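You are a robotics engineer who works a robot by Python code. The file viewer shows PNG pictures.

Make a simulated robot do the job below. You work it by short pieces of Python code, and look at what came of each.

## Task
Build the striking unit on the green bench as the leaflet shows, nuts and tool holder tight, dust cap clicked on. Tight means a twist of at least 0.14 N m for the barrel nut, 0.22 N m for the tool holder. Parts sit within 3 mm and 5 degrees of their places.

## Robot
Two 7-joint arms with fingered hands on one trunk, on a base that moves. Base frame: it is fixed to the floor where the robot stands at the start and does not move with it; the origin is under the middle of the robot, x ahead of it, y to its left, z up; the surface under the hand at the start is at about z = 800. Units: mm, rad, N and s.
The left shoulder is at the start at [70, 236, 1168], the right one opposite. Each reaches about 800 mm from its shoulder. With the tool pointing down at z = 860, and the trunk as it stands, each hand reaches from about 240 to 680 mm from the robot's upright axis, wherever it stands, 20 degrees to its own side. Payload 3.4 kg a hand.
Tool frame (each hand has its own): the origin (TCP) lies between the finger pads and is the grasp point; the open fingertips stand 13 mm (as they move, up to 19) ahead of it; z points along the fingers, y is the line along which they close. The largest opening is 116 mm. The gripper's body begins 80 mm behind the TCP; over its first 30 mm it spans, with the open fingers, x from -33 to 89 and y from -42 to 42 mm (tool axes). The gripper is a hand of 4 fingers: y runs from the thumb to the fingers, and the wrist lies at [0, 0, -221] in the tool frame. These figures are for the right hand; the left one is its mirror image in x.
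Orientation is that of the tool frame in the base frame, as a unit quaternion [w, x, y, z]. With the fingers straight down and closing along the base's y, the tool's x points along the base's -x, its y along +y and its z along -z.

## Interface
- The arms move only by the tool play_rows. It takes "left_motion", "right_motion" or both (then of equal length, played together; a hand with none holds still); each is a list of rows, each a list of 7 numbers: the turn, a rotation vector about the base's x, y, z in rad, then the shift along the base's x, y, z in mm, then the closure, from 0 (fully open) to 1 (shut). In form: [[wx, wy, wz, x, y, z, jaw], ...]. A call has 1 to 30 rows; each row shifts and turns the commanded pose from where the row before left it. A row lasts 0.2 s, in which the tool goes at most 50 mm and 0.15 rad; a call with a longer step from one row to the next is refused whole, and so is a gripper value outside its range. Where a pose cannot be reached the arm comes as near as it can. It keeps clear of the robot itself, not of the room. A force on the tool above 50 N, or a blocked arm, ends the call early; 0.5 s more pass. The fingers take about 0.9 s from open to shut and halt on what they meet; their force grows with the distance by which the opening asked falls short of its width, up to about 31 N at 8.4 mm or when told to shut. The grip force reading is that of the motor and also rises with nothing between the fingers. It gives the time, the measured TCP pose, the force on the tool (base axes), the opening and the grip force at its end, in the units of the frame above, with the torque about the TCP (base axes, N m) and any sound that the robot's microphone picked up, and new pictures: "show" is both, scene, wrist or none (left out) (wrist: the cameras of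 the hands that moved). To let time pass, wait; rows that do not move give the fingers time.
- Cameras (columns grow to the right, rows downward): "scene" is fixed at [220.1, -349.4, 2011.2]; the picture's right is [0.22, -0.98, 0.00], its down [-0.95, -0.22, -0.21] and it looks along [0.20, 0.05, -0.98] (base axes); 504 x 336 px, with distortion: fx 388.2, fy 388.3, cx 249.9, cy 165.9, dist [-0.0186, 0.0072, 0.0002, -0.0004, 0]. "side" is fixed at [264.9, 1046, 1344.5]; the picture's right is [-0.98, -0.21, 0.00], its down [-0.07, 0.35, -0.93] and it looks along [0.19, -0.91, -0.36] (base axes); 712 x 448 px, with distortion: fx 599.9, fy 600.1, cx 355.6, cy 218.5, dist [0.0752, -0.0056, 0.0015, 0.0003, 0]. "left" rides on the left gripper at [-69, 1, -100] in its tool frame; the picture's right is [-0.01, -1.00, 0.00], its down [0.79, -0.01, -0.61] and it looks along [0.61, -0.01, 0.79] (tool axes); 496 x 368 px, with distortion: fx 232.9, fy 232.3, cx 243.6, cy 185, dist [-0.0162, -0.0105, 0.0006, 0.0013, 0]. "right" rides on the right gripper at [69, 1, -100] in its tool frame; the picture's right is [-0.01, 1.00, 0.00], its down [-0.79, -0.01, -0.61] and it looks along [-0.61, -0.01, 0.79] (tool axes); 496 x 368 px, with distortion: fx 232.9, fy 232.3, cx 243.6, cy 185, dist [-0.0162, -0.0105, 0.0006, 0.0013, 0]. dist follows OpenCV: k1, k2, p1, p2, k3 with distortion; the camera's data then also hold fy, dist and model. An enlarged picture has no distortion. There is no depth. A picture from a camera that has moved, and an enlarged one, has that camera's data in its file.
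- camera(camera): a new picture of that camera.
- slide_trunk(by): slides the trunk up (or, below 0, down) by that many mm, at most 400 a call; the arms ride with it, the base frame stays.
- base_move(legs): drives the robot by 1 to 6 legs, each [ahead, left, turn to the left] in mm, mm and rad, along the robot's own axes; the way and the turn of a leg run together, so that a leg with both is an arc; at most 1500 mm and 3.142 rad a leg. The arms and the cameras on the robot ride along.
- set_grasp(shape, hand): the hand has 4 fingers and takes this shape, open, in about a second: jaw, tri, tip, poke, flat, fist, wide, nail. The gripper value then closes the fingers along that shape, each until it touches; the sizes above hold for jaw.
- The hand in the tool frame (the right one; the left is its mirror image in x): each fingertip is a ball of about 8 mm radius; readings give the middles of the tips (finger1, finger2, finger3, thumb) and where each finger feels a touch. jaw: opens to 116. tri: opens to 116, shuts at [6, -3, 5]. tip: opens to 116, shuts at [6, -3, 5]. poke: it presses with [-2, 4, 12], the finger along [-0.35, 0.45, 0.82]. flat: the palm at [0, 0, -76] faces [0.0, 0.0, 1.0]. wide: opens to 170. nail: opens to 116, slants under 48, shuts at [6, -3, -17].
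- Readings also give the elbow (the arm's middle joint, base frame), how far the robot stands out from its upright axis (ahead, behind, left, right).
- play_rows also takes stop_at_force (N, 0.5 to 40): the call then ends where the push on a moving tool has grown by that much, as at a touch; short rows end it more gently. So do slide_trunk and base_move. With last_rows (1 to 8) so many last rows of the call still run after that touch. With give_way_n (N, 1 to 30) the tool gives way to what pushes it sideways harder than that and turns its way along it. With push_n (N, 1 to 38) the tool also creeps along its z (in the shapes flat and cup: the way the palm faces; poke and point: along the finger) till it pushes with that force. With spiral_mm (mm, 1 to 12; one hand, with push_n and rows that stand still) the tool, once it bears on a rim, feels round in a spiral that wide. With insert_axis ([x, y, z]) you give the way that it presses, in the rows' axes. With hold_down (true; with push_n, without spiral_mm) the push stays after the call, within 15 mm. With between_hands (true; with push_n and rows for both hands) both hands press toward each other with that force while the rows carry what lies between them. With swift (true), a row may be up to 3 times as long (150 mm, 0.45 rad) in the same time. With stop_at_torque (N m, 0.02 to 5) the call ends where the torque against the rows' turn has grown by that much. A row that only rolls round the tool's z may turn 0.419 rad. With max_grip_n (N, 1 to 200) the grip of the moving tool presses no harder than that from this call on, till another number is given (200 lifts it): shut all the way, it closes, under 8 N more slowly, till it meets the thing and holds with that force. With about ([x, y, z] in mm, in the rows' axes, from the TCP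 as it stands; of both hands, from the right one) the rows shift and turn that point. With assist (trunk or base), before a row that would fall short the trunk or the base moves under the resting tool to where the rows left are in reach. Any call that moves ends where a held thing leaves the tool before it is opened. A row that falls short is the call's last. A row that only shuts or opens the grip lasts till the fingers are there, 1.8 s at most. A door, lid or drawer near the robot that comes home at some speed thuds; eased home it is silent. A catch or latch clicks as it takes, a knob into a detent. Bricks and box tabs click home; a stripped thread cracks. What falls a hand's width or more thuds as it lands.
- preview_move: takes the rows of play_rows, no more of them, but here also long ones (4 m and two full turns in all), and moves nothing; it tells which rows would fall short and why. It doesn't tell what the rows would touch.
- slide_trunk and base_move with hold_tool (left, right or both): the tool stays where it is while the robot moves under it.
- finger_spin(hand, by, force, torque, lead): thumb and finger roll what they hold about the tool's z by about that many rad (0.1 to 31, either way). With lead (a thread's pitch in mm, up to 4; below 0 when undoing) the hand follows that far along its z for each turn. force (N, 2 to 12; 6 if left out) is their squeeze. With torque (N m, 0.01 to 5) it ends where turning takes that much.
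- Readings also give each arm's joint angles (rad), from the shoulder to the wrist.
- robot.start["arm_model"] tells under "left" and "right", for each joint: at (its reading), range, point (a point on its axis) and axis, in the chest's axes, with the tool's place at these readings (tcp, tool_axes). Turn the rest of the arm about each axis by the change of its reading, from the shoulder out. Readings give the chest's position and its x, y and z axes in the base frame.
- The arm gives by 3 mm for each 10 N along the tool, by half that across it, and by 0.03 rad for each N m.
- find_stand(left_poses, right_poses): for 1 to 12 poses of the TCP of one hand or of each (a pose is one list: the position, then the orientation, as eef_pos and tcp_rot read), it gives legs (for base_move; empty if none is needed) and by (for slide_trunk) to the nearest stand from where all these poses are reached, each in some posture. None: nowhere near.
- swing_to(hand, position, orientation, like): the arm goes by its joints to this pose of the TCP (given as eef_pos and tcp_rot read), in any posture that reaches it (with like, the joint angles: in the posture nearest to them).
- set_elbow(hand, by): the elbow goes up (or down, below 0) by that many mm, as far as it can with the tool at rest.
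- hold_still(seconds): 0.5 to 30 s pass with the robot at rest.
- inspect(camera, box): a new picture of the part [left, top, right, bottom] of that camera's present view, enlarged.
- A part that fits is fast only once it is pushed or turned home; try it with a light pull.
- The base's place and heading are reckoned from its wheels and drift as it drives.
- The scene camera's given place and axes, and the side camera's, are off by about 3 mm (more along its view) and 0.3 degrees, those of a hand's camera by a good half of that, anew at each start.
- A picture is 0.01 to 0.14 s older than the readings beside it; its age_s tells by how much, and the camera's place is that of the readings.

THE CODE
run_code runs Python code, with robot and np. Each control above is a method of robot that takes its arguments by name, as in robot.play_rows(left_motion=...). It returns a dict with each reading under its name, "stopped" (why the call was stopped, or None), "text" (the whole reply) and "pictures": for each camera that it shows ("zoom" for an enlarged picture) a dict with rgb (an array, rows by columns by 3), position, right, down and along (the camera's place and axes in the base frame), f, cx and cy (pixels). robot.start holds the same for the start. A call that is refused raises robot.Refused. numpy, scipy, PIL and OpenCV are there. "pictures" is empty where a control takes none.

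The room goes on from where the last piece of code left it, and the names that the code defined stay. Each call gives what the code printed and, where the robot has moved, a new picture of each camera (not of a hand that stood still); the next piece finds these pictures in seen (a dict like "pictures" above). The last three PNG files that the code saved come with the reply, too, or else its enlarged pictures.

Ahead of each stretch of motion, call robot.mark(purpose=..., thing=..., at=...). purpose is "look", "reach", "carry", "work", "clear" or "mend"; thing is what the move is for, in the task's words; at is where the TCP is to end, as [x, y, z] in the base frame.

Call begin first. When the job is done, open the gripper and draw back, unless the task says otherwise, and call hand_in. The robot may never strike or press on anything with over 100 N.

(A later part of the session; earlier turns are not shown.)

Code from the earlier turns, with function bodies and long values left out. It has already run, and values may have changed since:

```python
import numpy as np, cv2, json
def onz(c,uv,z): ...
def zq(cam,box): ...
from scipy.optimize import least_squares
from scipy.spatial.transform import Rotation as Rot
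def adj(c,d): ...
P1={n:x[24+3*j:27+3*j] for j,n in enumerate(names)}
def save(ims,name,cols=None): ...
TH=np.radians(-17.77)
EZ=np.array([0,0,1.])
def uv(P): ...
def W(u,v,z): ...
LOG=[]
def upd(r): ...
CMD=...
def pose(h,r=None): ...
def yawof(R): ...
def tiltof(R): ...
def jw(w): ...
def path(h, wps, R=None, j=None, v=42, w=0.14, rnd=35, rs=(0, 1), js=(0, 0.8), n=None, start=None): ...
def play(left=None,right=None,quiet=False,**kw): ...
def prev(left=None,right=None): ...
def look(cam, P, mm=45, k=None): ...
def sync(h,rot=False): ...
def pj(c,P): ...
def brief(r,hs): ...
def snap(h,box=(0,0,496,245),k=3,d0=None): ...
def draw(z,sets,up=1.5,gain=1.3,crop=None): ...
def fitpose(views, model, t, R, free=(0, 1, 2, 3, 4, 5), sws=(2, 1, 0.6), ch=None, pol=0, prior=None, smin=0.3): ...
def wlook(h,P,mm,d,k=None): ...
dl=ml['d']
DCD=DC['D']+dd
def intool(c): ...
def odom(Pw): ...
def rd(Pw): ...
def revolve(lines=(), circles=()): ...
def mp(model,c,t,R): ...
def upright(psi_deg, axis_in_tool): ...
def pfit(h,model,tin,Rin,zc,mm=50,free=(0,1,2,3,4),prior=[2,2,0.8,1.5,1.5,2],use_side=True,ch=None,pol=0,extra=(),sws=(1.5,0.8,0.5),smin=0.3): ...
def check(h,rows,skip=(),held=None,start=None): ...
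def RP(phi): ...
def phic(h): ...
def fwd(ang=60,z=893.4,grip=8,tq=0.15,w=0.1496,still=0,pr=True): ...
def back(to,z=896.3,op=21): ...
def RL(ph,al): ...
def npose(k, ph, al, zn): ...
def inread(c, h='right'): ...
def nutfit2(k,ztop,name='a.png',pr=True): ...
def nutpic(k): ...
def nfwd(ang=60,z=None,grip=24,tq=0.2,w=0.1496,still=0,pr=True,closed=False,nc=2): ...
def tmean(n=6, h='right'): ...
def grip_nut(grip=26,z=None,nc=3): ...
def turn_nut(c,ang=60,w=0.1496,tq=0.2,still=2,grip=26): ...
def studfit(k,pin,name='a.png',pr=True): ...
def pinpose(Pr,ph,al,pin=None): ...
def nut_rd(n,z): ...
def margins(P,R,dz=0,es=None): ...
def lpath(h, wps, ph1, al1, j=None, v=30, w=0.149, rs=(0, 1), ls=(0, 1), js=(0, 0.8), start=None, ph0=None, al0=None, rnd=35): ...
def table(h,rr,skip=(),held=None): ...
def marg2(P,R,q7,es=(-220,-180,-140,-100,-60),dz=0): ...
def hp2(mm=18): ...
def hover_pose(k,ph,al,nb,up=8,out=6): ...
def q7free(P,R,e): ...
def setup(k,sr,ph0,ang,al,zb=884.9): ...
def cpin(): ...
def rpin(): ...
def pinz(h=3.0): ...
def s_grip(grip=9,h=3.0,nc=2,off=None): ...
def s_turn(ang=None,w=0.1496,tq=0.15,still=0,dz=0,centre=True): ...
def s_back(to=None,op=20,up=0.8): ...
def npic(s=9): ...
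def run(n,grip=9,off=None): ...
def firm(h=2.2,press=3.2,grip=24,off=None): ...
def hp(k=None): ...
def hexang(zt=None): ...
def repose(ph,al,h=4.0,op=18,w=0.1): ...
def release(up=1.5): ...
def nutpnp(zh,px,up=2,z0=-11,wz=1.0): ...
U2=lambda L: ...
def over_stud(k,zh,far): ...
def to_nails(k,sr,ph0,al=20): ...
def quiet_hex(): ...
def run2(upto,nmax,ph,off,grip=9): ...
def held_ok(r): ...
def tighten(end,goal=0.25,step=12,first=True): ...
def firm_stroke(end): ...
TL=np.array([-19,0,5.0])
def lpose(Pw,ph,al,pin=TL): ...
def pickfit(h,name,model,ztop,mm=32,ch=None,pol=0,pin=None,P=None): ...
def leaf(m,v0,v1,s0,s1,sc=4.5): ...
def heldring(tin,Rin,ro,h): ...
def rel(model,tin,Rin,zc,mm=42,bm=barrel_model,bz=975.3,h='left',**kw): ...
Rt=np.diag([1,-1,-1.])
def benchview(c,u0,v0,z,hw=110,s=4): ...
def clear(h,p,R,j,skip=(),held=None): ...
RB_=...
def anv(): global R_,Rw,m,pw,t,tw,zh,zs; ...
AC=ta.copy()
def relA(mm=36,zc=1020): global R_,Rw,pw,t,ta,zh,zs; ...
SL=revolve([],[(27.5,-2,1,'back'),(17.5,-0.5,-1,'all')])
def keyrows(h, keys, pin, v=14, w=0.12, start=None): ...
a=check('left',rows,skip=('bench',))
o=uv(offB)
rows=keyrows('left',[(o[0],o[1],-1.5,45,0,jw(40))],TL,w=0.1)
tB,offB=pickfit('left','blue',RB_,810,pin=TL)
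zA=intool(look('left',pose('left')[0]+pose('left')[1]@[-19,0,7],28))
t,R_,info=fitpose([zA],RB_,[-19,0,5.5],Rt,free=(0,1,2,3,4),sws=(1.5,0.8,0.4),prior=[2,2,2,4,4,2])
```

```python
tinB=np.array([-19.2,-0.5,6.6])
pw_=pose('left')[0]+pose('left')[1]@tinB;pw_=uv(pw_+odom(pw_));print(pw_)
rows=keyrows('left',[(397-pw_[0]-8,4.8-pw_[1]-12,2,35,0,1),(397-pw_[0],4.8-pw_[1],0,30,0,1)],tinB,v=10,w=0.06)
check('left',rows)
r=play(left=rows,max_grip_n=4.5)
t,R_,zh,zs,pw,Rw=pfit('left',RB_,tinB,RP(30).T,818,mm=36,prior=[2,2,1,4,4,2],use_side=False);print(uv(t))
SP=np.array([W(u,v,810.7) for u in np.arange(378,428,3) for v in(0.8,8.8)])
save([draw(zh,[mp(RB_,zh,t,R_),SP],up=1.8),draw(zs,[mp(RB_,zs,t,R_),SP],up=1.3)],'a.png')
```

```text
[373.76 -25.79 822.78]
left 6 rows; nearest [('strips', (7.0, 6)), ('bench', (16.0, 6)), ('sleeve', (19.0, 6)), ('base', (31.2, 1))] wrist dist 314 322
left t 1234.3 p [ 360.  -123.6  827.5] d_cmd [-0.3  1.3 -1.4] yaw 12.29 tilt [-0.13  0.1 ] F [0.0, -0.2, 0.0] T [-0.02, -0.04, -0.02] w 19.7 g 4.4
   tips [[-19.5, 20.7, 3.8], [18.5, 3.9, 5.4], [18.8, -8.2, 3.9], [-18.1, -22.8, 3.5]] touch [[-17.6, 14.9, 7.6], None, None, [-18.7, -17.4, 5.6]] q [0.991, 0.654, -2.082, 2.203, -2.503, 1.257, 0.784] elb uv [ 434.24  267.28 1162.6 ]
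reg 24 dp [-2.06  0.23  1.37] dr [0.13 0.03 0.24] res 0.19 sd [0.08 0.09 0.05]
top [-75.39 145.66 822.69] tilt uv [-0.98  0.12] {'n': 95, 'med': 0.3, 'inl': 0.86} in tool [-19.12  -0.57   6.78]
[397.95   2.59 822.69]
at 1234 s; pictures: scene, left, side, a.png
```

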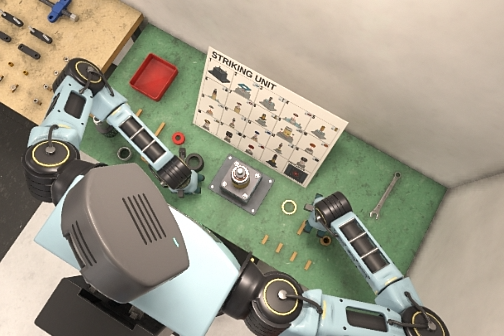

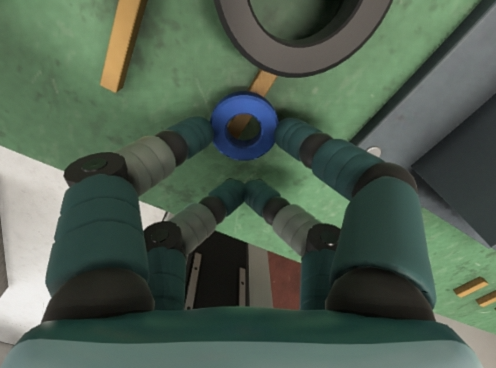

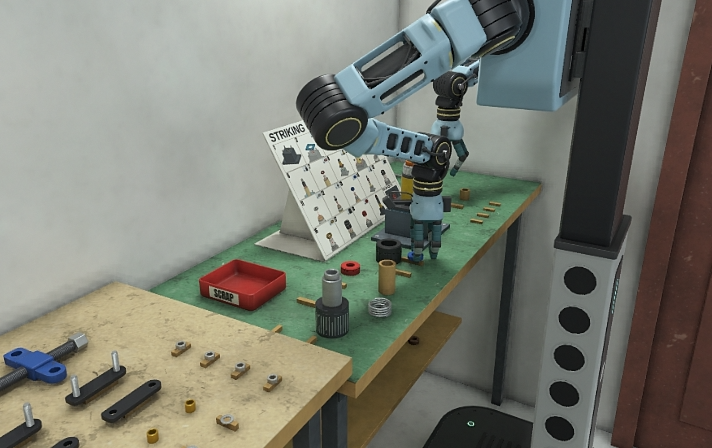

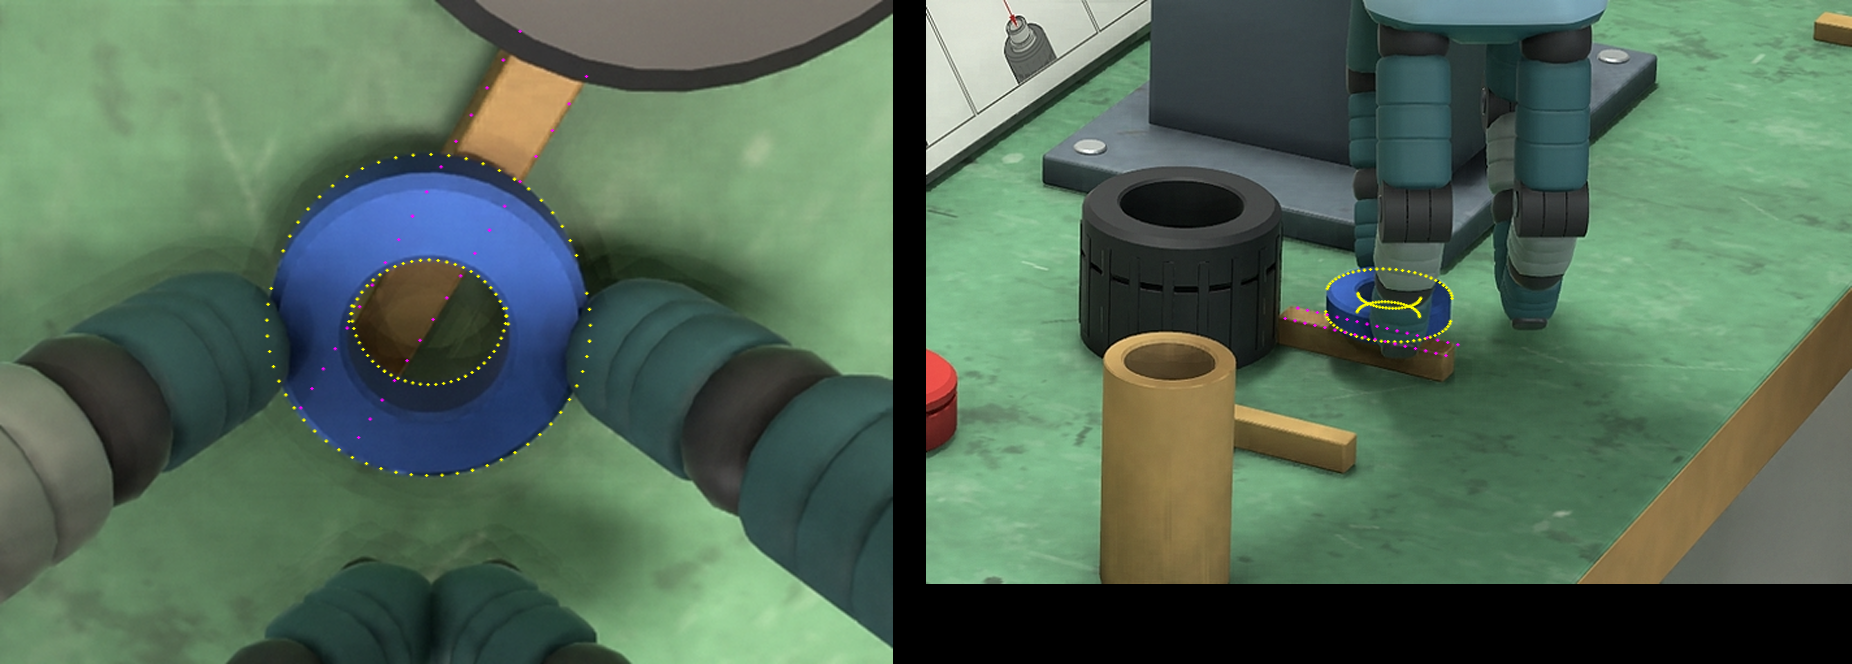

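```python
d=W(-0.3,2.1,0)
r=play(left=[[0,0,0,d[0]*0.6,d[1]*0.6,-1.2,1],[0,0,0,d[0]*0.4,d[1]*0.4,-1.8,1],[0,0,0,0,0,-1.2,1]],max_grip_n=4.5)
t,R_,zh,zs,pw,Rw=pfit('left',RB_,tinB,RP(30).T,818,mm=36,prior=[2,2,1,4,4,2],use_side=False);print(uv(t))
save([draw(zh,[mp(RB_,zh,t,R_),SP],up=1.8),draw(zs,[mp(RB_,zs,t,R_),SP],up=1.3)],'a.png')
```

```text
left t 1235.2 p [ 360.9 -122.1  823. ] d_cmd [ 0.24  0.71 -1.7 ] yaw 12.29 tilt [-0.01  0.11] F [-0.2, -0.5, 0.1] T [0.01, 0.01, 0.02] w 19.7 g 4.9
   tips [[-19.5, 20.7, 3.8], [18.5, 3.9, 4.0], [18.8, -8.2, 3.9], [-18.1, -22.8, 3.5]] touch [[-18.0, 14.3, 6.8], None, None, [-18.7, -17.4, 6.1]] q [0.988, 0.658, -2.086, 2.196, -2.508, 1.25, 0.78] elb uv [ 433.72  271.21 1162.7 ]
reg 24 dp [-1.81  1.59  0.65] dr [0.12 0.07 0.18] res 0.16 sd [0.07 0.07 0.05]
top [-75.17 147.6  819.95] tilt uv [-1.17 -0.39] {'n': 106, 'med': 0.35, 'inl': 0.89} in tool [-19.18  -0.55   6.65]
[398.17   4.54 819.95]
at 1235 s; pictures: scene, left, side, a.png
```

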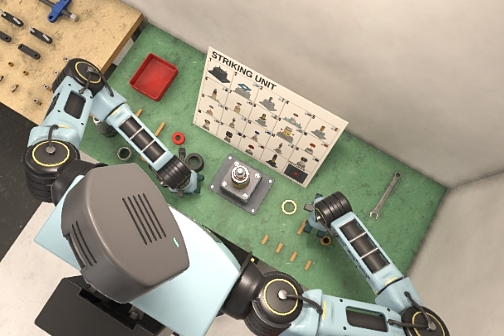

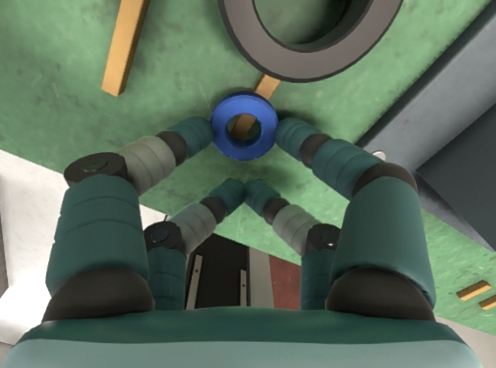

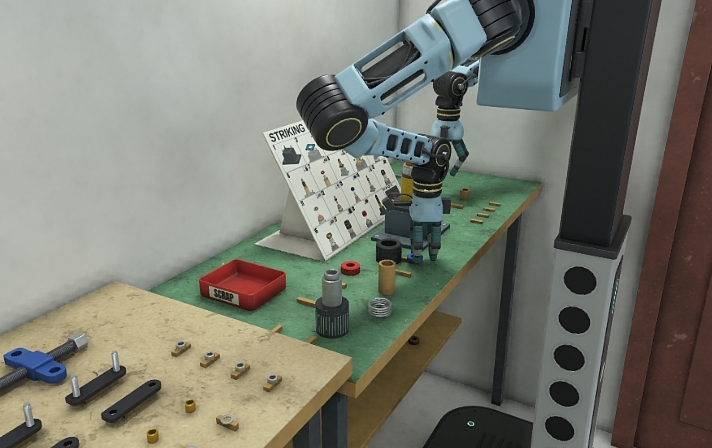

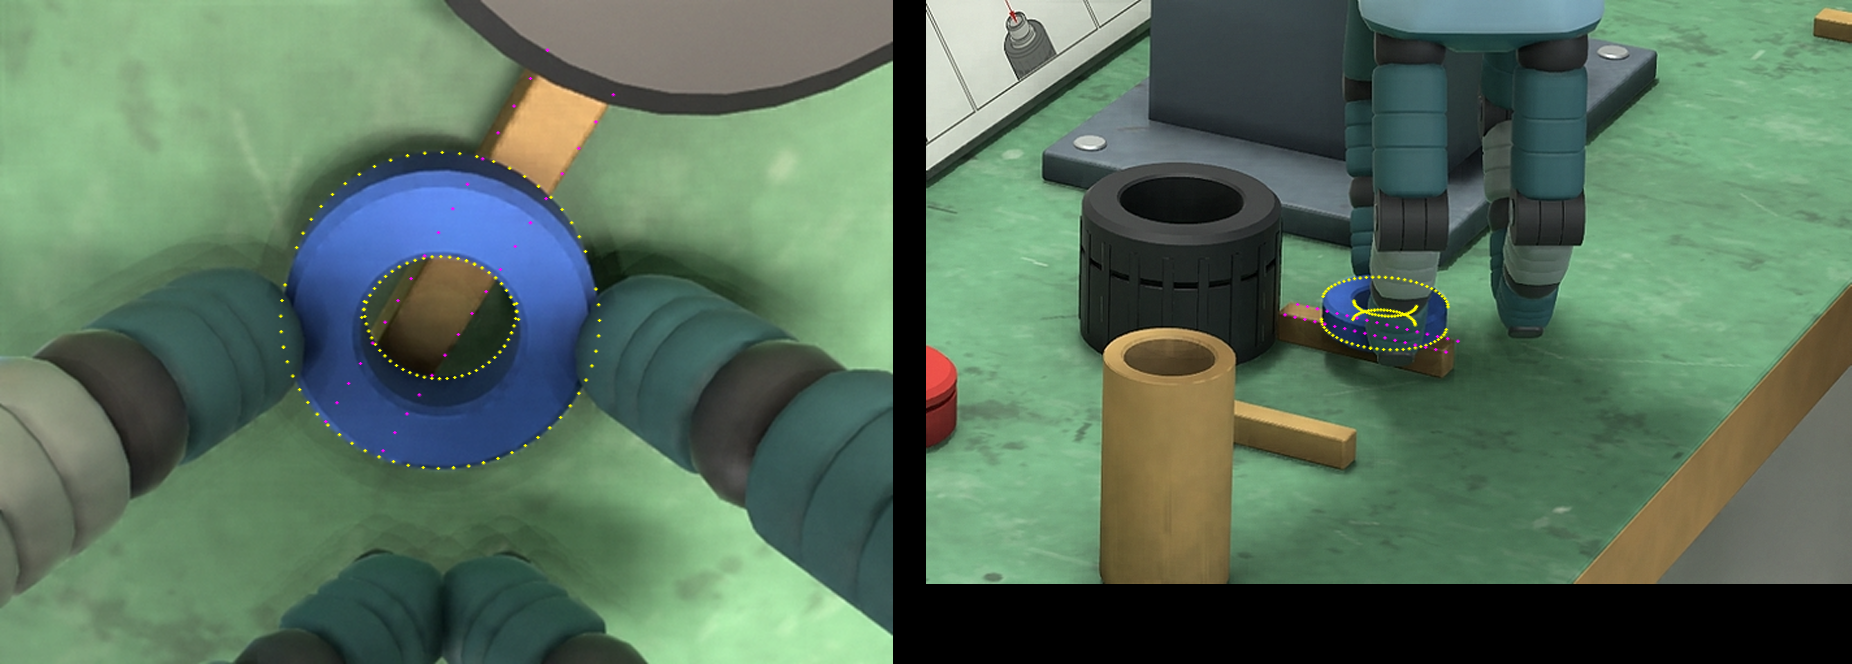

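```python
r=play(left=[[0,0,0,0,0,-1.4,1],[0,0,0,0,0,0,1],[0,0,0,0,0,0,jw(33)],[0,0,0,0,0,0,jw(38)],[0,0,0,0,0,-2.8,jw(39)],[0,0,0,0,0,-2.8,jw(39)]],max_grip_n=8)
tB,offB=pickfit('left','blue',RB_,818.7,pin=TL,P=t);ot=pose('left')[1].T@offB;print('in tool',ot)
if abs(ot[0])<0.8 and abs(ot[1])<1.3 and ot[2]<-1.8:
    r=play(left=[[0,0,0,0,0,0,1.0]],max_grip_n=8)
    tB,offB=pickfit('left','blue',RB_,818.7,pin=TL,P=tB);ot=pose('left')[1].T@offB;print('in tool',ot)
```

```text
left t 1237.5 p [ 359.3 -122.   814.8] d_cmd [-1.36  0.81 -2.9 ] yaw 12.29 tilt [-0.13  0.1 ] F [-0.2, -0.5, 0.5] T [-0.05, -0.01, 0.02] w 39.6 g 0.1
   tips [[-18.9, 27.0, 4.8], [18.8, 26.9, 5.8], [18.5, -27.9, 5.8], [-18.2, -28.0, 3.7]] touch None q [0.972, 0.649, -2.091, 2.166, -2.522, 1.232, 0.778] elb uv [ 432.54  267.68 1156.2 ]
reg 20 dp [ 0.21  0.77 -0.55] dr [0.11 0.13 0.21] res 0.24 sd [0.13 0.14 0.11]
part uv [397.84   4.18 818.7 ] {'n': 107, 'med': 0.61, 'inl': 0.69} pw-read [1.67 1.11 3.01]
part-pin uv [ 0.81 -0.46  5.91]
in tool [-0.46 -0.79 -5.92]
left_mean force: [-0.05, 0.1, 0.21]
right_mean force: [-0.02, 0.03, -0.11]
left t 1238.8 p [ 359.7 -121.8  814.8] d_cmd [-0.96  1.01 -2.9 ] yaw 12.29 tilt [-0.01  0.11] F [0.3, -0.6, -0.1] T [0.02, -0.01, 0.05] w 23.3 g 0.0
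   tips [[-19.7, 23.7, 5.0], [18.8, 12.6, 4.8], [19.4, -11.5, 5.6], [-18.8, -24.1, 5.0]] touch None q [0.972, 0.649, -2.091, 2.166, -2.522, 1.232, 0.778] elb uv [ 432.56  266.64 1160.4 ]
reg 12 dp [ 0.14  0.71 -0.51] dr [0.12 0.09 0.21] res 0.24 sd [0.13 0.15 0.1 ]
part uv [397.46   5.62 818.7 ] {'n': 113, 'med': 0.58, 'inl': 0.69} pw-read [1.61 1.16 2.97]
part-pin uv [0.18 0.63 5.93]
in tool [-0.47  0.47 -5.93]
at 1239 s; pictures: scene, left, side, a.png
```

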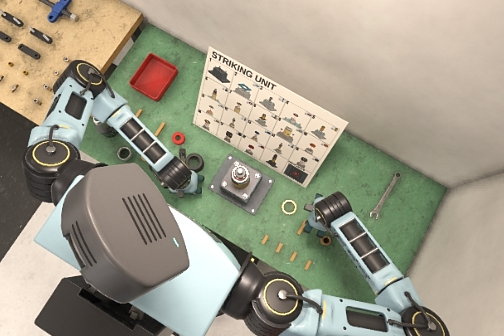

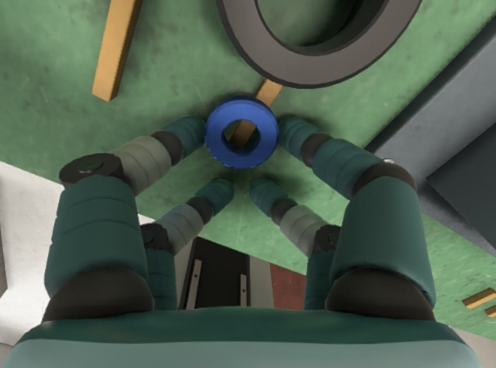

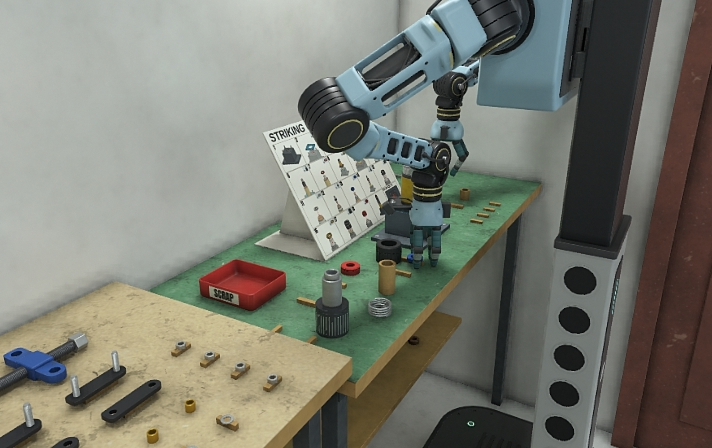

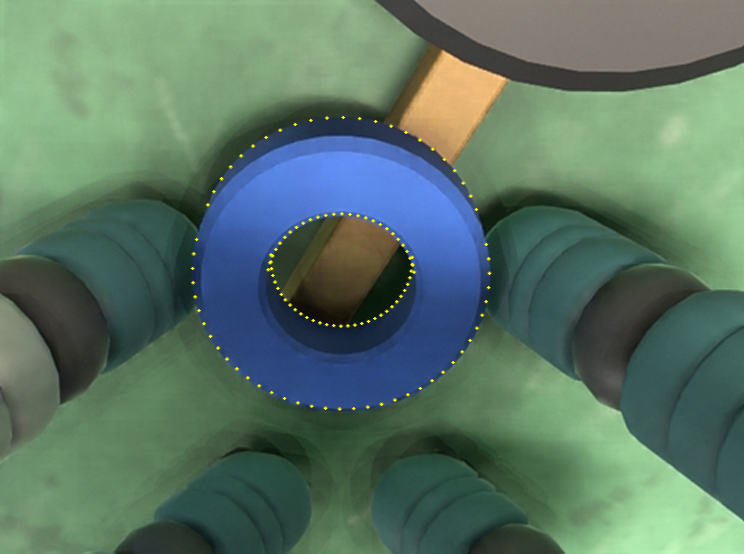

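```python
r=play(left=[[0,0,0,0,0,0.3,1.0]]*3,max_grip_n=8)
if r['left_grasp_force']>5.5:
    robot.mark(purpose='carry',thing='blue ring',at=[float(a) for a in lpose(AC+[0,0,-17],60,0,pin=np.array([-19,0,0]))[0]])
    r=play(left=[[0,0,0,0,0,z,1.0] for z in(3,8,10)],max_grip_n=8)
    zA=intool(look('left',pose('left')[0]+pose('left')[1]@[-19,0,2],28))
    t,R_,info=fitpose([zA],RB_,[-19.4,0,-0.5],Rt,free=(0,1,2,3,4),sws=(1.5,0.8,0.4),prior=[2,2,2,4,4,2]);print(t,np.degrees(R_[:2,2]),info)
    save([draw(zA,[mp(RB_,zA,t,R_)],up=1.8)],'a.png')
```

```text
left t 1239.7 p [ 360.  -121.5  815. ] d_cmd [-0.66  1.31 -3.6 ] yaw 12.29 tilt [-0.01  0.11] F [-1.0, 0.4, -0.2] T [-0.03, 0.01, 0.01] w 20.2 g 8.3
   tips [[-18.8, 22.3, 3.8], [18.5, 5.6, 4.5], [19.1, -5.5, 4.6], [-17.5, -21.5, 4.6]] touch [[-18.1, 16.1, 3.7], None, None, [-19.2, -15.3, 1.5]] q [0.974, 0.651, -2.089, 2.168, -2.52, 1.232, 0.777] elb uv [ 432.56  266.64 1160.4 ]
left t 1240.7 p [ 359.6 -120.9  837.5] d_cmd [-1.06  1.91 -2.1 ] yaw 12.29 tilt [-0.13  0.1 ] F [0.4, -0.6, -1.0] T [-0.01, -0.01, -0.01] w 20.1 g 8.4
   tips [[-18.8, 22.3, 3.8], [18.5, 5.6, 4.5], [19.1, -5.5, 4.6], [-17.5, -21.5, 4.6]] touch [[-18.7, 16.0, 3.4], None, None, [-18.9, -16.0, 2.0]] q [1.005, 0.677, -2.072, 2.243, -2.492, 1.279, 0.782] elb uv [ 434.42  274.59 1166.3 ]
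[-19.63   0.86  -3.06] [1.48 4.12] {'n': 119, 'med': 0.34, 'inl': 0.82}
at 1241 s; pictures: scene, left, side, a.png
```

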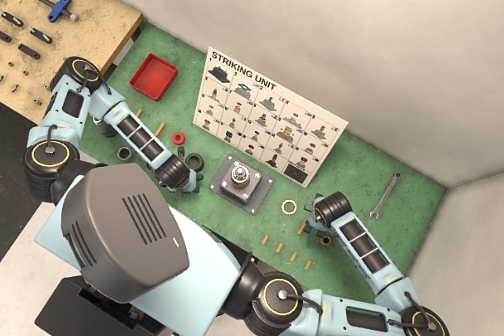

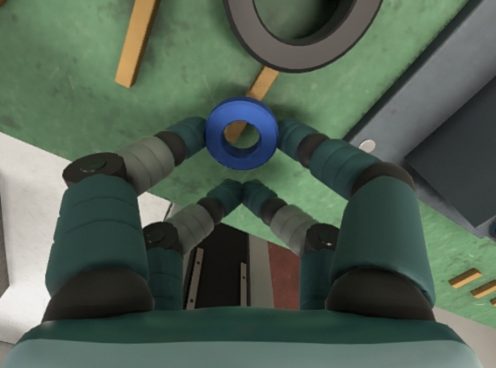

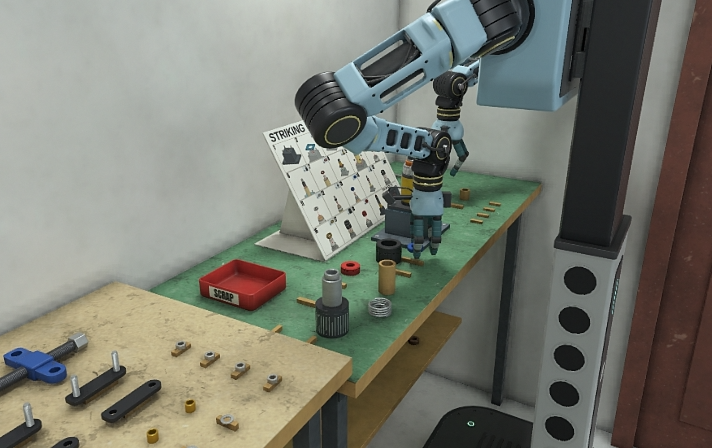

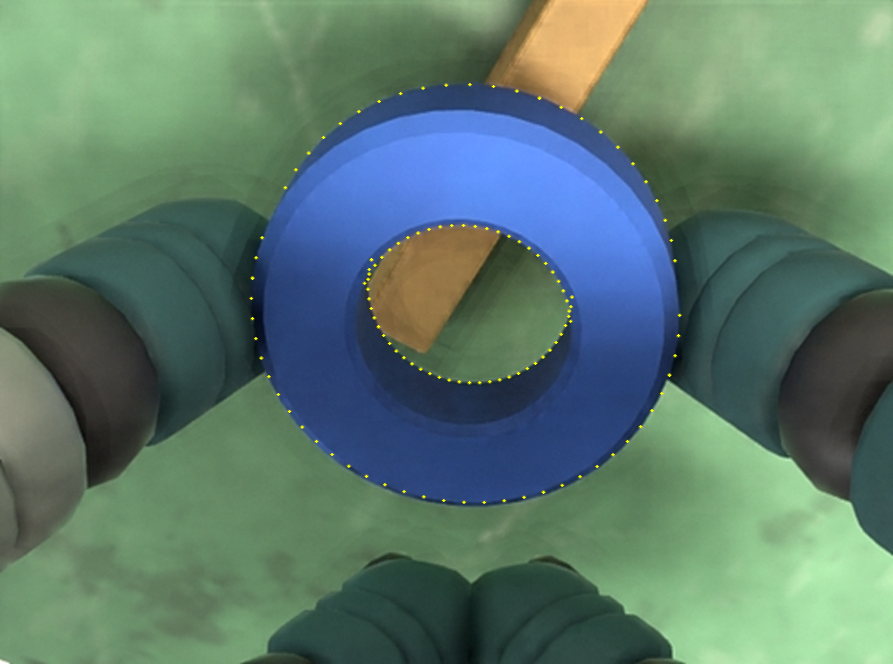

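```python
def handzoom(h,box=[190,85,300,175]):
    z=zq(h,box);z['cam']=h;return intool(z)
z1=handzoom('left');r=upd(robot.hold_still(seconds=2.0));z2=handzoom('left');brief(r,['left'])
for z in(z1,z2):
    t,R_,info=fitpose([z],RB_,[-19.6,0.8,-2.5],Rt,free=(0,1,2,3,4),sws=(1.5,0.8,0.4),prior=[3,3,3,6,6,2]);print(t,np.degrees(R_[:2,2]),info)
zs=wlook('side',pose('left')[0]+pose('left')[1]@[-19,0,0],25,DCD)
dd=np.clip(128+3*(z2['rgb'].astype(int)-z1['rgb'].astype(int)),0,255).astype(np.uint8)
save([z2['rgb'],dd,zs['rgb']],'a.png')
```

```text
left_mean force: [0.27, -0.1, -0.25]
right_mean force: [-0.01, 0.03, -0.01]
left t 1242.7 p [ 359.5 -120.9  837.6] d_cmd [-1.16  1.91 -2.  ] yaw 12.29 tilt [-0.13  0.1 ] F [-0.8, -0.4, 0.2] T [-0.01, 0.02, -0.01] w 20.1 g 8.1
   tips [[-18.8, 22.3, 3.8], [18.5, 5.6, 4.5], [19.1, -5.5, 4.6], [-17.5, -21.5, 4.6]] touch [[-17.9, 16.4, 4.2], None, None, [-18.5, -16.0, 1.9]] q [1.005, 0.677, -2.07, 2.243, -2.492, 1.281, 0.782] elb uv [ 434.42  274.59 1166.3 ]
[-19.6    0.84  -3.  ] [1.54 4.17] {'n': 121, 'med': 0.33, 'inl': 0.75}
[-19.61   0.84  -3.01] [1.49 4.18] {'n': 122, 'med': 0.31, 'inl': 0.73}
at 1243 s; pictures: scene, side
```

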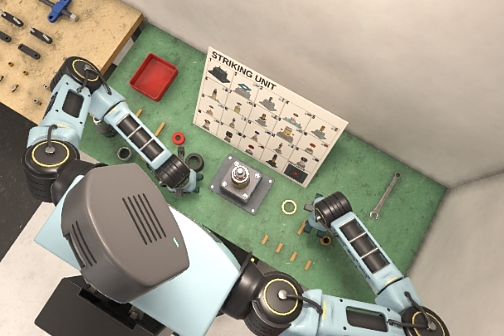

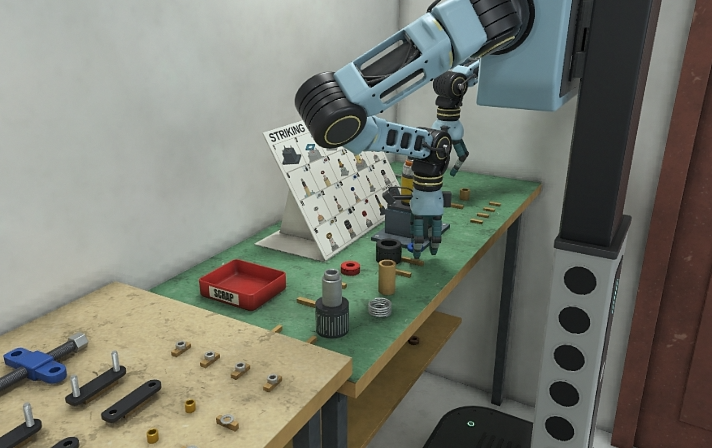

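```python
tinB=t.copy();RinB=R_.copy()
ax=RinB[:,2];R1=upright(60+np.degrees(TH),RinB@np.array([0,0,1.])*1.0)
R1=Rot.from_rotvec(Rot.from_matrix(R1@RP(60).T).as_rotvec()*0.8).as_matrix()@RP(60)
p1=rd(AC+[0,0,8+9])-R1@tinB;p0=CMD['left']['p']
rows=path('left',[p0+W(30,10,55),W(465,-10,985),p1+W(10,65,12),p1],R=R1,v=24,rnd=50,rs=(0.1,0.9))
HB=heldring(tinB,RinB,17,8);a=check('left',rows,held=HB);print(tiltof(R1@RinB))
if a[0]>4 and a[1]>250 and prev(left=rows):
    r=play(left=rows,max_grip_n=8)
    if not r['stopped']: relA()
```

```text
left 15 rows; nearest [('tower', (-0.4, 15)), ('sleeve', (10.8, 1)), ('strips', (22.2, 1)), ('bench', (31.2, 1))] wrist dist 272 372
[-0.78  0.42]
at 1243 s; pictures: none, as the robot has not moved
```

```python
p1=rd(AC+[0,0,8+10])-R1@tinB
rows=path('left',[p0+W(22,8,58),W(465,-10,1000),p1+W(8,60,22),p1+W(2,12,16),p1],R=R1,v=24,rnd=50,rs=(0.1,0.9))
a=check('left',rows,held=HB)
if a[0]>4 and a[1]>250 and prev(left=rows):
    r=play(left=rows,max_grip_n=8)
    if not r['stopped']: relA()
```

```text
left 16 rows; nearest [('tower', (0.6, 16)), ('sleeve', (12.2, 1)), ('strips', (22.4, 1)), ('bench', (31.4, 1))] wrist dist 265 371
at 1243 s; pictures: none, as the robot has not moved
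```

```python
st=dict(CMD['left']);st['j']=jw(28)
a=check('left',[r_[:6]+[jw(28)] for r_ in rows],held=HB,start=st);b=check('left',rows[:-2],held=HB)
if a[0]>4 and b[0]>4 and a[1]>250 and prev(left=rows):
    r=play(left=rows,max_grip_n=8)
    if not r['stopped']: relA()
```

```text
left 16 rows; nearest [('tower', (8.4, 16)), ('sleeve', (12.2, 1)), ('strips', (25.0, 1)), ('bench', (31.4, 1))] wrist dist 265 371
left 14 rows; nearest [('sleeve', (12.2, 1)), ('tower', (19.2, 14)), ('strips', (22.4, 1)), ('bench', (31.4, 1))] wrist dist 265 351
preview: ['every row is in reach']
STOPPED stopped in row 10 (left hand): the held thing left the tool; the commanded pose is now the measured one
heard: thud
stopped in row 10 (left hand): the held thing left the tool; the commanded pose is now the measured one
left t 1245.1 p [ 430.  -160.1  992.7] d_cmd [ 37.55 137.33 -43.02] yaw 27.20 tilt [-1.71  1.24] F [-0.9, 0.5, -1.2] T [-0.04, 0.01, 0.03] w 4.1 g 0.0
   tips [[-18.4, 13.0, 3.9], [19.0, 6.6, 6.4], [19.2, -6.7, 5.4], [-18.5, -13.1, 5.6]] touch None q [1.318, 0.717, -1.695, 2.367, -1.88, 1.515, 0.88] elb uv [ 462.85  279.28 1243.3 ]
at 1245 s; pictures: scene, left, side
```

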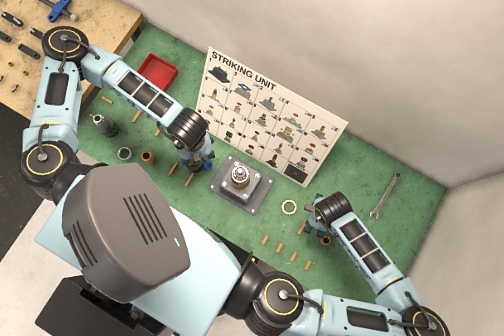

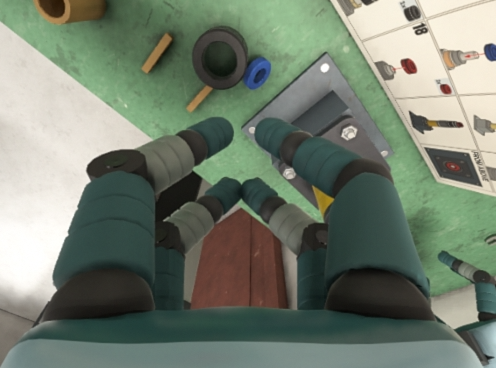

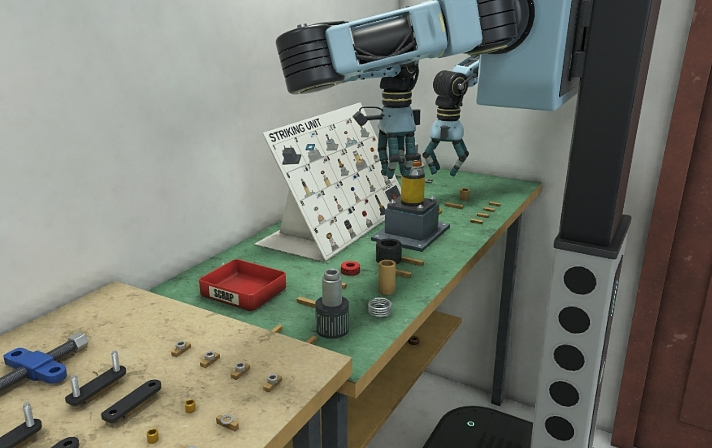

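```python
print(r['text'])
ck=[k for k in LOG[-1] if 'chest' in k or 'trunk' in k];print(ck)
for L in LOG[-32:]: print(L['clock'],[np.round(L[k],1).tolist() for k in ck if 'pos' in k or 'height' in k],L.get('left_grasp_force'),L.get('left_width'),L.get('stopped') and 'STOP')
sync('left',rot=True)
m=snap('left',d0=dl)
Pb=onz(adj(robot.camera(camera='left')['pictures']['left'],m['d']),np.array([[257,72.]]),815);print(uv(Pb))
zh=wlook('left',Pb,45,m['d']);zc_=look('scene',Pb,45);zs=wlook('side',Pb,45,DCD)
save([cv2.resize(z['rgb'],None,fx=s,fy=s,interpolation=cv2.INTER_CUBIC) for z,s in((zh,1.5),(zc_,1.2),(zs,0.8))],'a.png',cols=2)
```

```text
clock: 1245.1
left_eef_pos: [430.0, -160.1, 992.7]
left_tcp_rot: [-0.012, -0.235, 0.972, 0.014]
left_wrist_force: [-0.9, 0.5, -1.2]
left_wrist_torque: [-0.04, 0.01, 0.03]
left_width: 4.1
left_grasp_force: 0.0
left_shape: tip
left_fingertips: [[-18.4, 13.0, 3.9], [19.0, 6.6, 6.4], [19.2, -6.7, 5.4], [-18.5, -13.1, 5.6]]
left_joint angles: [1.318, 0.717, -1.695, 2.367, -1.88, 1.515, 0.88]
left_elbow: [526.0, 124.7, 1243.3]
right_eef_pos: [347.7, -520.8, 899.4]
right_tcp_rot: [0.001, -0.655, 0.756, -0.001]
right_wrist_force: [-0.1, -0.1, -0.4]
right_wrist_torque: [0.0, 0.01, 0.02]
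right_width: 35.8
right_grasp_force: 0.1
right_shape: tip
right_fingertips: [[19.3, 24.8, 3.7], [-19.4, 24.9, 4.6], [-19.4, -25.3, 4.1], [18.9, -25.2, 4.5]]
right_joint angles: [1.096, 1.344, -1.766, 2.255, -2.11, 1.148, 0.876]
right_elbow: [128.0, -681.1, 1258.9]
left joints allow a turn about the tool's z of: [3.84, -2.269]
trunk travel left (down, up): [-810.0, 130.0]
robot x, y, heading: [136.8, -166.0, -0.305]
stands out: [373.0, 263.0, 457.0, 563.0]
chest position: [139.2, -167.6, 1304.2]
chest axes: [[0.9536, -0.3011, -0.0019], [0.3011, 0.9536, 0.0006], [0.0016, -0.0011, 1.0]]
heard: thud
stopped in row 10 (left hand): the held thing left the tool; the commanded pose is now the measured one
['trunk travel left (down, up)', 'chest position', 'chest axes']
1185.2 [[138.1, -166.7, 1296.8]] 0.1 38.1 None
1188.2 [[137.2, -165.6, 1304.0]] 0.0 38.1 None
1189.3 [[137.2, -165.7, 1304.0]] 0.0 38.1 None
1190.4 [[137.3, -165.7, 1303.9]] 0.2 38.1 None
1192.1 [[137.2, -165.7, 1304.0]] 0.2 38.1 None
1195.9 [[139.4, -164.9, 1300.8]] 0.0 38.1 None
1199.6 [[139.1, -164.7, 1300.8]] 0.1 38.1 None
1201.6 [[139.3, -164.7, 1300.8]] 0.0 38.1 None
1205.0 [[138.4, -166.0, 1303.5]] 0.0 38.1 None
1206.5 [[138.3, -166.1, 1303.5]] 0.0 36.8 None
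1208.4 [[138.2, -165.9, 1303.5]] 4.0 20.6 None
1209.9 [[138.4, -166.0, 1303.5]] 3.8 20.1 None
1211.7 [[138.4, -166.0, 1303.5]] 2.7 20.1 None
1214.0 [[138.5, -164.9, 1305.5]] 0.1 7.5 STOP
1215.0 [[138.3, -167.1, 1304.2]] 0.0 114.5 None
1217.9 [[138.1, -166.6, 1304.3]] 0.1 44.9 None
1219.0 [[138.4, -166.5, 1304.6]] 0.1 39.0 None
1220.2 [[138.0, -166.3, 1304.6]] 0.0 39.7 None
1222.1 [[138.2, -166.5, 1304.5]] 5.1 19.3 None
1224.9 [[138.5, -166.1, 1302.1]] 5.0 17.4 None
1227.0 [[138.1, -165.7, 1302.1]] 0.0 40.0 None
1228.5 [[136.9, -166.5, 1302.7]] 0.1 40.0 None
1231.0 [[137.1, -166.6, 1302.7]] 4.6 22.0 None
1232.6 [[137.1, -166.4, 1302.7]] 5.0 19.7 None
1234.3 [[137.3, -166.2, 1302.7]] 4.4 19.7 None
1235.2 [[137.3, -166.2, 1302.7]] 4.9 19.7 None
1237.5 [[137.2, -166.2, 1302.7]] 0.1 39.6 None
1238.8 [[137.2, -166.2, 1302.7]] 0.0 23.3 None
1239.7 [[137.2, -166.2, 1302.7]] 8.3 20.2 None
1240.7 [[137.2, -166.2, 1302.7]] 8.4 20.1 None
1242.7 [[137.3, -166.2, 1302.7]] 8.1 20.1 None
1245.1 [[139.2, -167.6, 1304.2]] 0.0 4.1 STOP
reg 150 dp [-1.02  0.44  0.02] dr [-0.02  0.13  0.46] res 0.08 sd [0.06 0.02 0.03]
[471.3  -21.07 815.  ]
at 1245 s; pictures: a.png
```

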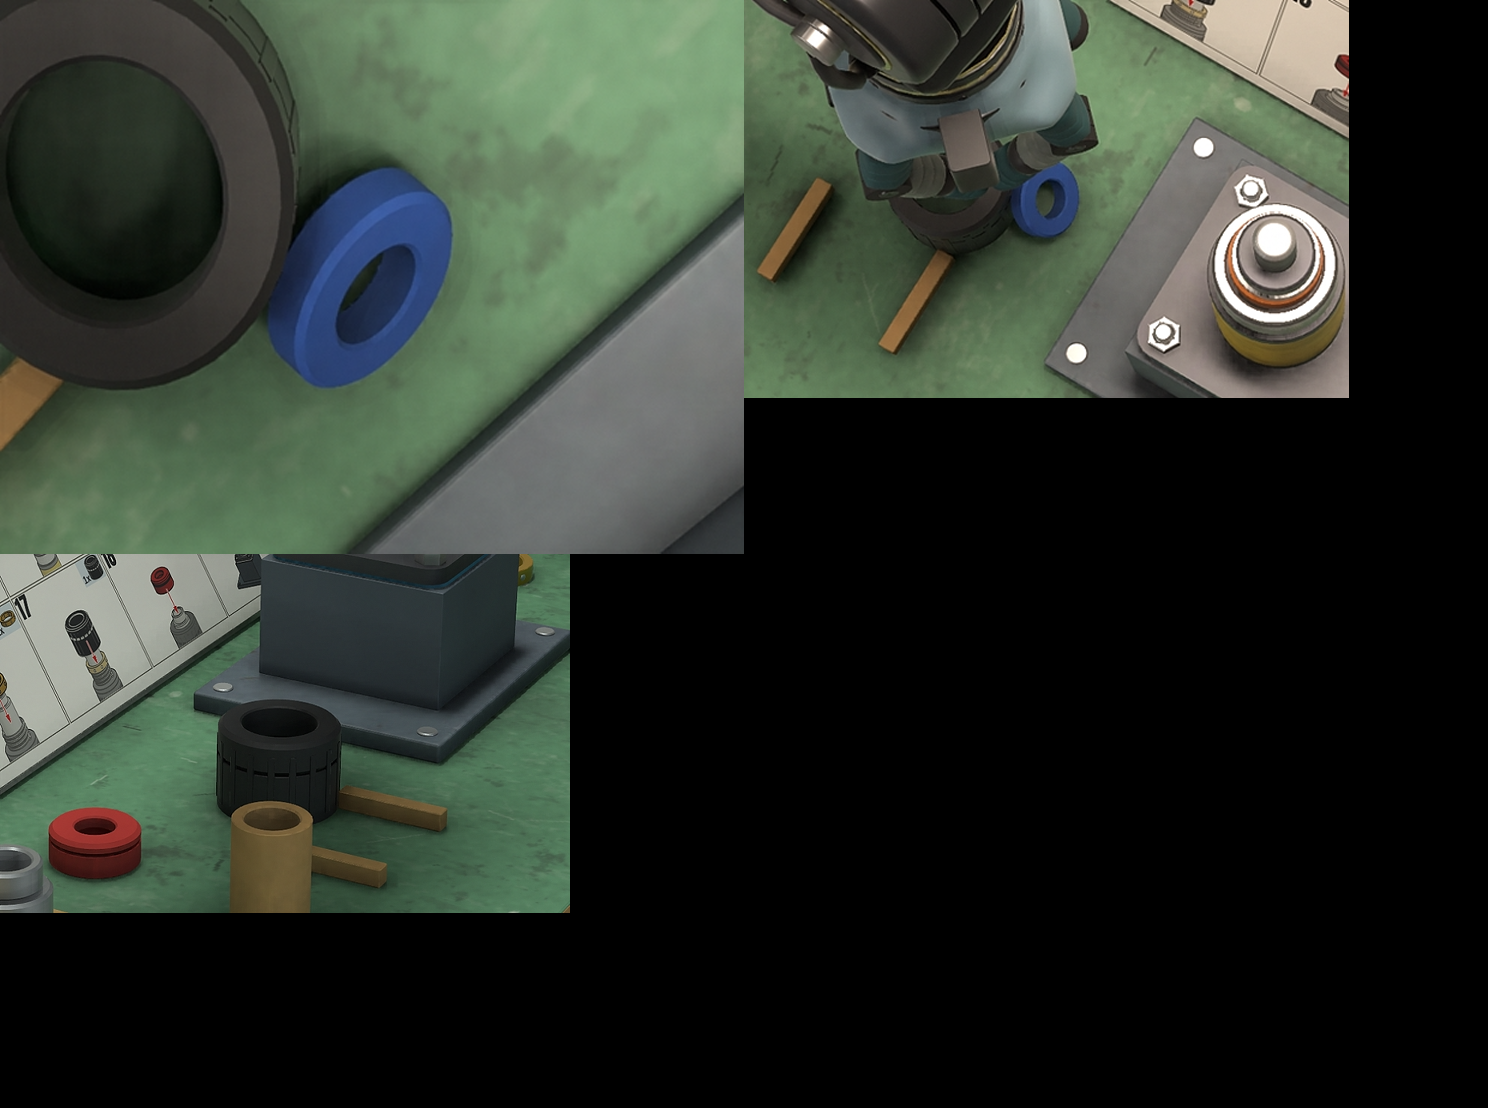

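```python
RB2=revolve([],[(15.8,0,1,'all'),(17,-1.2,1,'all'),(9.4,0,-1,'all'),(17,-6.8,1,'front')])
def Rn(az,tl):  # face normal leaning tl degrees from upright toward bench heading az
    n=W(np.cos(np.radians(az)),np.sin(np.radians(az)),0);return Rot.from_rotvec(np.cross(EZ,n)*np.radians(tl)).as_matrix()
zh=wlook('left',Pb,28,m['d']);zc_=look('scene',Pb,30)
best=[]
for tl in(40,50,60):
  for az in(-66,-56):
    R0_=Rn(az,tl);cz=802+17*np.sin(np.radians(tl))+4*np.cos(np.radians(tl))-0.8
    t0=onz(adj(robot.camera(camera='left')['pictures']['left'],m['d']),np.array([[259.5,73.]]),cz+4*np.cos(np.radians(tl)))
    t,R_,info=fitpose([zh],RB2,t0,R0_,free=(0,1,2,3,4),sws=(2.5,1.2,0.6,0.4),prior=[3,3,1.5,15,15,15])
    n=uv(R_[:,2]);print(tl,az,'top',uv(t),'mid',uv(t-4*R_[:,2]),'az %.1f tilt %.1f'%(np.degrees(np.arctan2(n[1],n[0])),np.degrees(np.arccos(n[2]))),info);best.append((info['med'],t,R_))
_,t,R_=min(best,key=lambda b:b[0])
save([draw(zh,[mp(RB2,zh,t,R_)],up=1.8),draw(zc_,[mp(RB2,zc_,t,R_)],up=1.8)],'a.png')
```

```text
40 -66 top [473.37 -20.38 834.93] mid [472.46 -17.94 831.89] az -69.7 tilt 40.6 {'n': 125, 'med': 0.59, 'inl': 0.72}
40 -56 top [472.43 -21.7  827.21] mid [471.5  -19.36 824.1 ] az -68.3 tilt 39.1 {'n': 116, 'med': 0.53, 'inl': 0.72}
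50 -66 top [472.78 -22.69 824.27] mid [471.45 -20.19 821.45] az -61.9 tilt 45.0 {'n': 110, 'med': 0.54, 'inl': 0.73}
50 -56 top [472.77 -22.53 824.96] mid [471.49 -20.04 822.1 ] az -62.7 tilt 44.4 {'n': 120, 'med': 0.69, 'inl': 0.65}
60 -66 top [473.42 -21.33 831.01] mid [471.88 -18.19 829.07] az -64.0 tilt 61.0 {'n': 81, 'med': 0.56, 'inl': 0.65}
60 -56 top [472.47 -22.75 823.88] mid [470.64 -19.86 821.81] az -57.6 tilt 58.8 {'n': 91, 'med': 0.77, 'inl': 0.6}
at 1245 s; pictures: a.png
```

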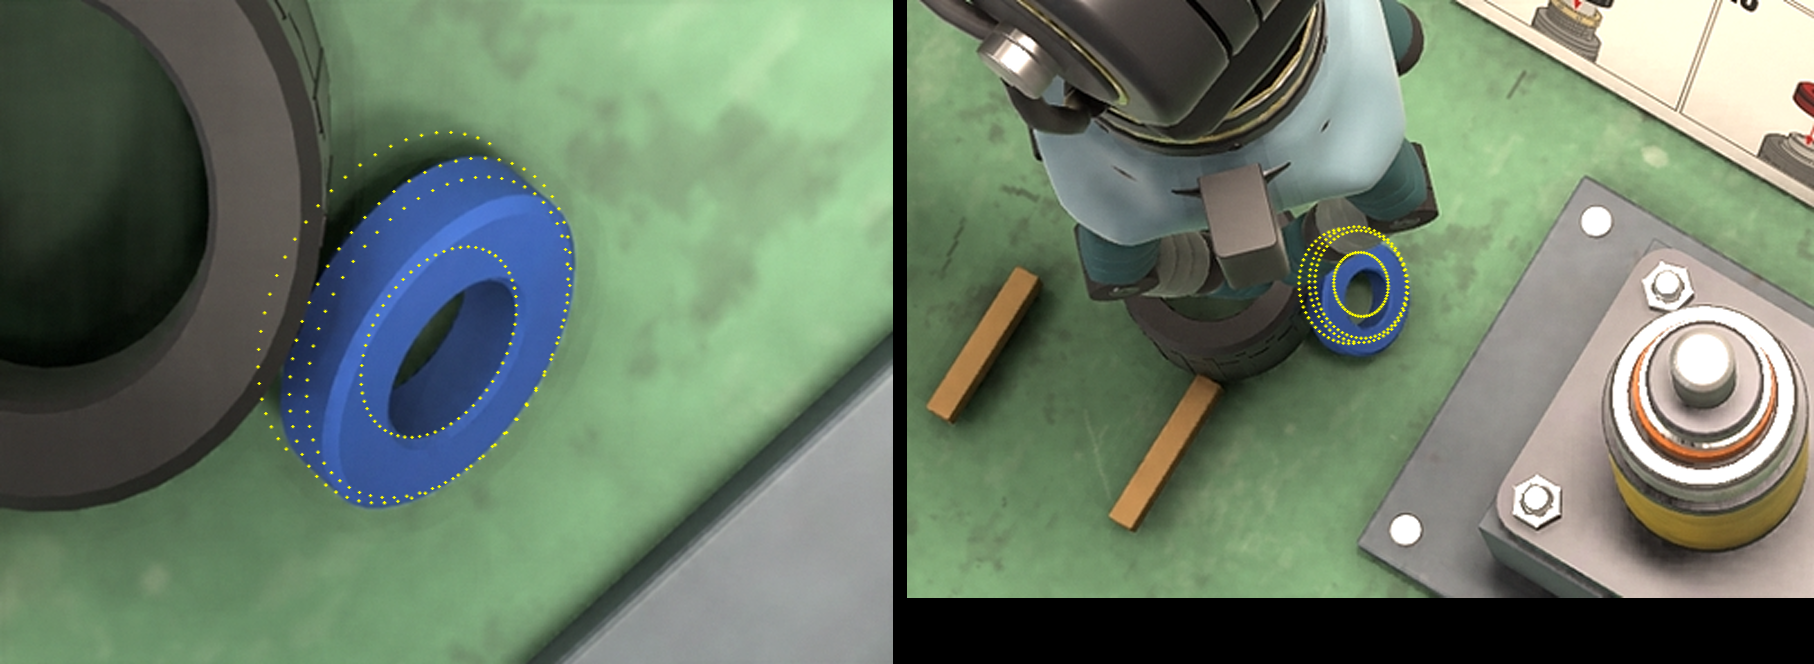

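```python
def bluemask(z):
    a=cv2.GaussianBlur(z['rgb'].astype(np.float32),(0,0),1.0);return ((a[...,2]-a[...,1])/(a.sum(2)+30)>0.045).astype(np.uint8)
def outline(mk):
    cs,_=cv2.findContours(mk,cv2.RETR_EXTERNAL,cv2.CHAIN_APPROX_NONE);return max(cs,key=len)[:,0,:].astype(float)
aa=np.linspace(0,2*np.pi,72,endpoint=False)
def circ(r,z): return np.stack([r*np.cos(aa),r*np.sin(aa),0*aa+z],1)
HULL=np.vstack([circ(15.8,4),circ(17,2.8),circ(17,-2.8),circ(15.8,-4)])
def hulld(z,Pw,pts):
    q=pj(z,Pw)[0].astype(np.float32);h=cv2.convexHull(q);return np.array([cv2.pointPolygonTest(h,(float(a),float(b)),True) for a,b in pts])
oh=outline(bluemask(zh))[::6];oc=outline(bluemask(zc_))[::4]
hole=np.array([(490,280),(515,300),(510,350),(470,410),(420,437),(390,415),(400,360),(440,305)])/1.8
def f(x,usec=True):
    R=Rn(x[3],x[4]);c=W(*x[:3]);Pw=HULL@R.T+c
    return np.r_[hulld(zh,Pw,oh)+0.5,3*hulld(zh,circ(8.5,3)@R.T+c,hole),20*(Pw[:,2].min()-802.3)]
s=least_squares(f,[471,-21,818,-62,58],loss='soft_l1',diff_step=None,x_scale=[1,1,1,5,5],jac='3-point') if False else least_squares(lambda y:f(np.array([471,-21,818,-62,58])+(y-1)*[100,100,100,300,300]),np.ones(5),loss='soft_l1',diff_step=1e-3)
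x=np.array([471,-21,818,-62,58])+(s.x-1)*[100,100,100,300,300];print(x,np.median(np.abs(s.fun)))
Rr=Rn(x[3],x[4]);cB=W(*x[:3]);E=np.vstack([circ(15.8,4),circ(17,2.8),circ(17,-2.8),circ(8.5,3)])@Rr.T+cB
save([draw(zh,[E],up=1.8),draw(zc_,[E[::2]],up=1.8)],'a.png')
tS,_,info=fitpose([wlook('left',W(455,15,830),45,m['d'])],SL,np.r_[P1['sleeve'][:2],842],np.eye(3),free=(0,1),sws=(2,1,0.6));print('sleeve',uv(tS),info)
```

```text
[470.56 -22.52 816.9  -73.21  48.54] 0.6560188952623677
sleeve [455.02  16.07 842.  ] {'n': 86, 'med': 0.73, 'inl': 0.59}
at 1245 s; pictures: a.png
```

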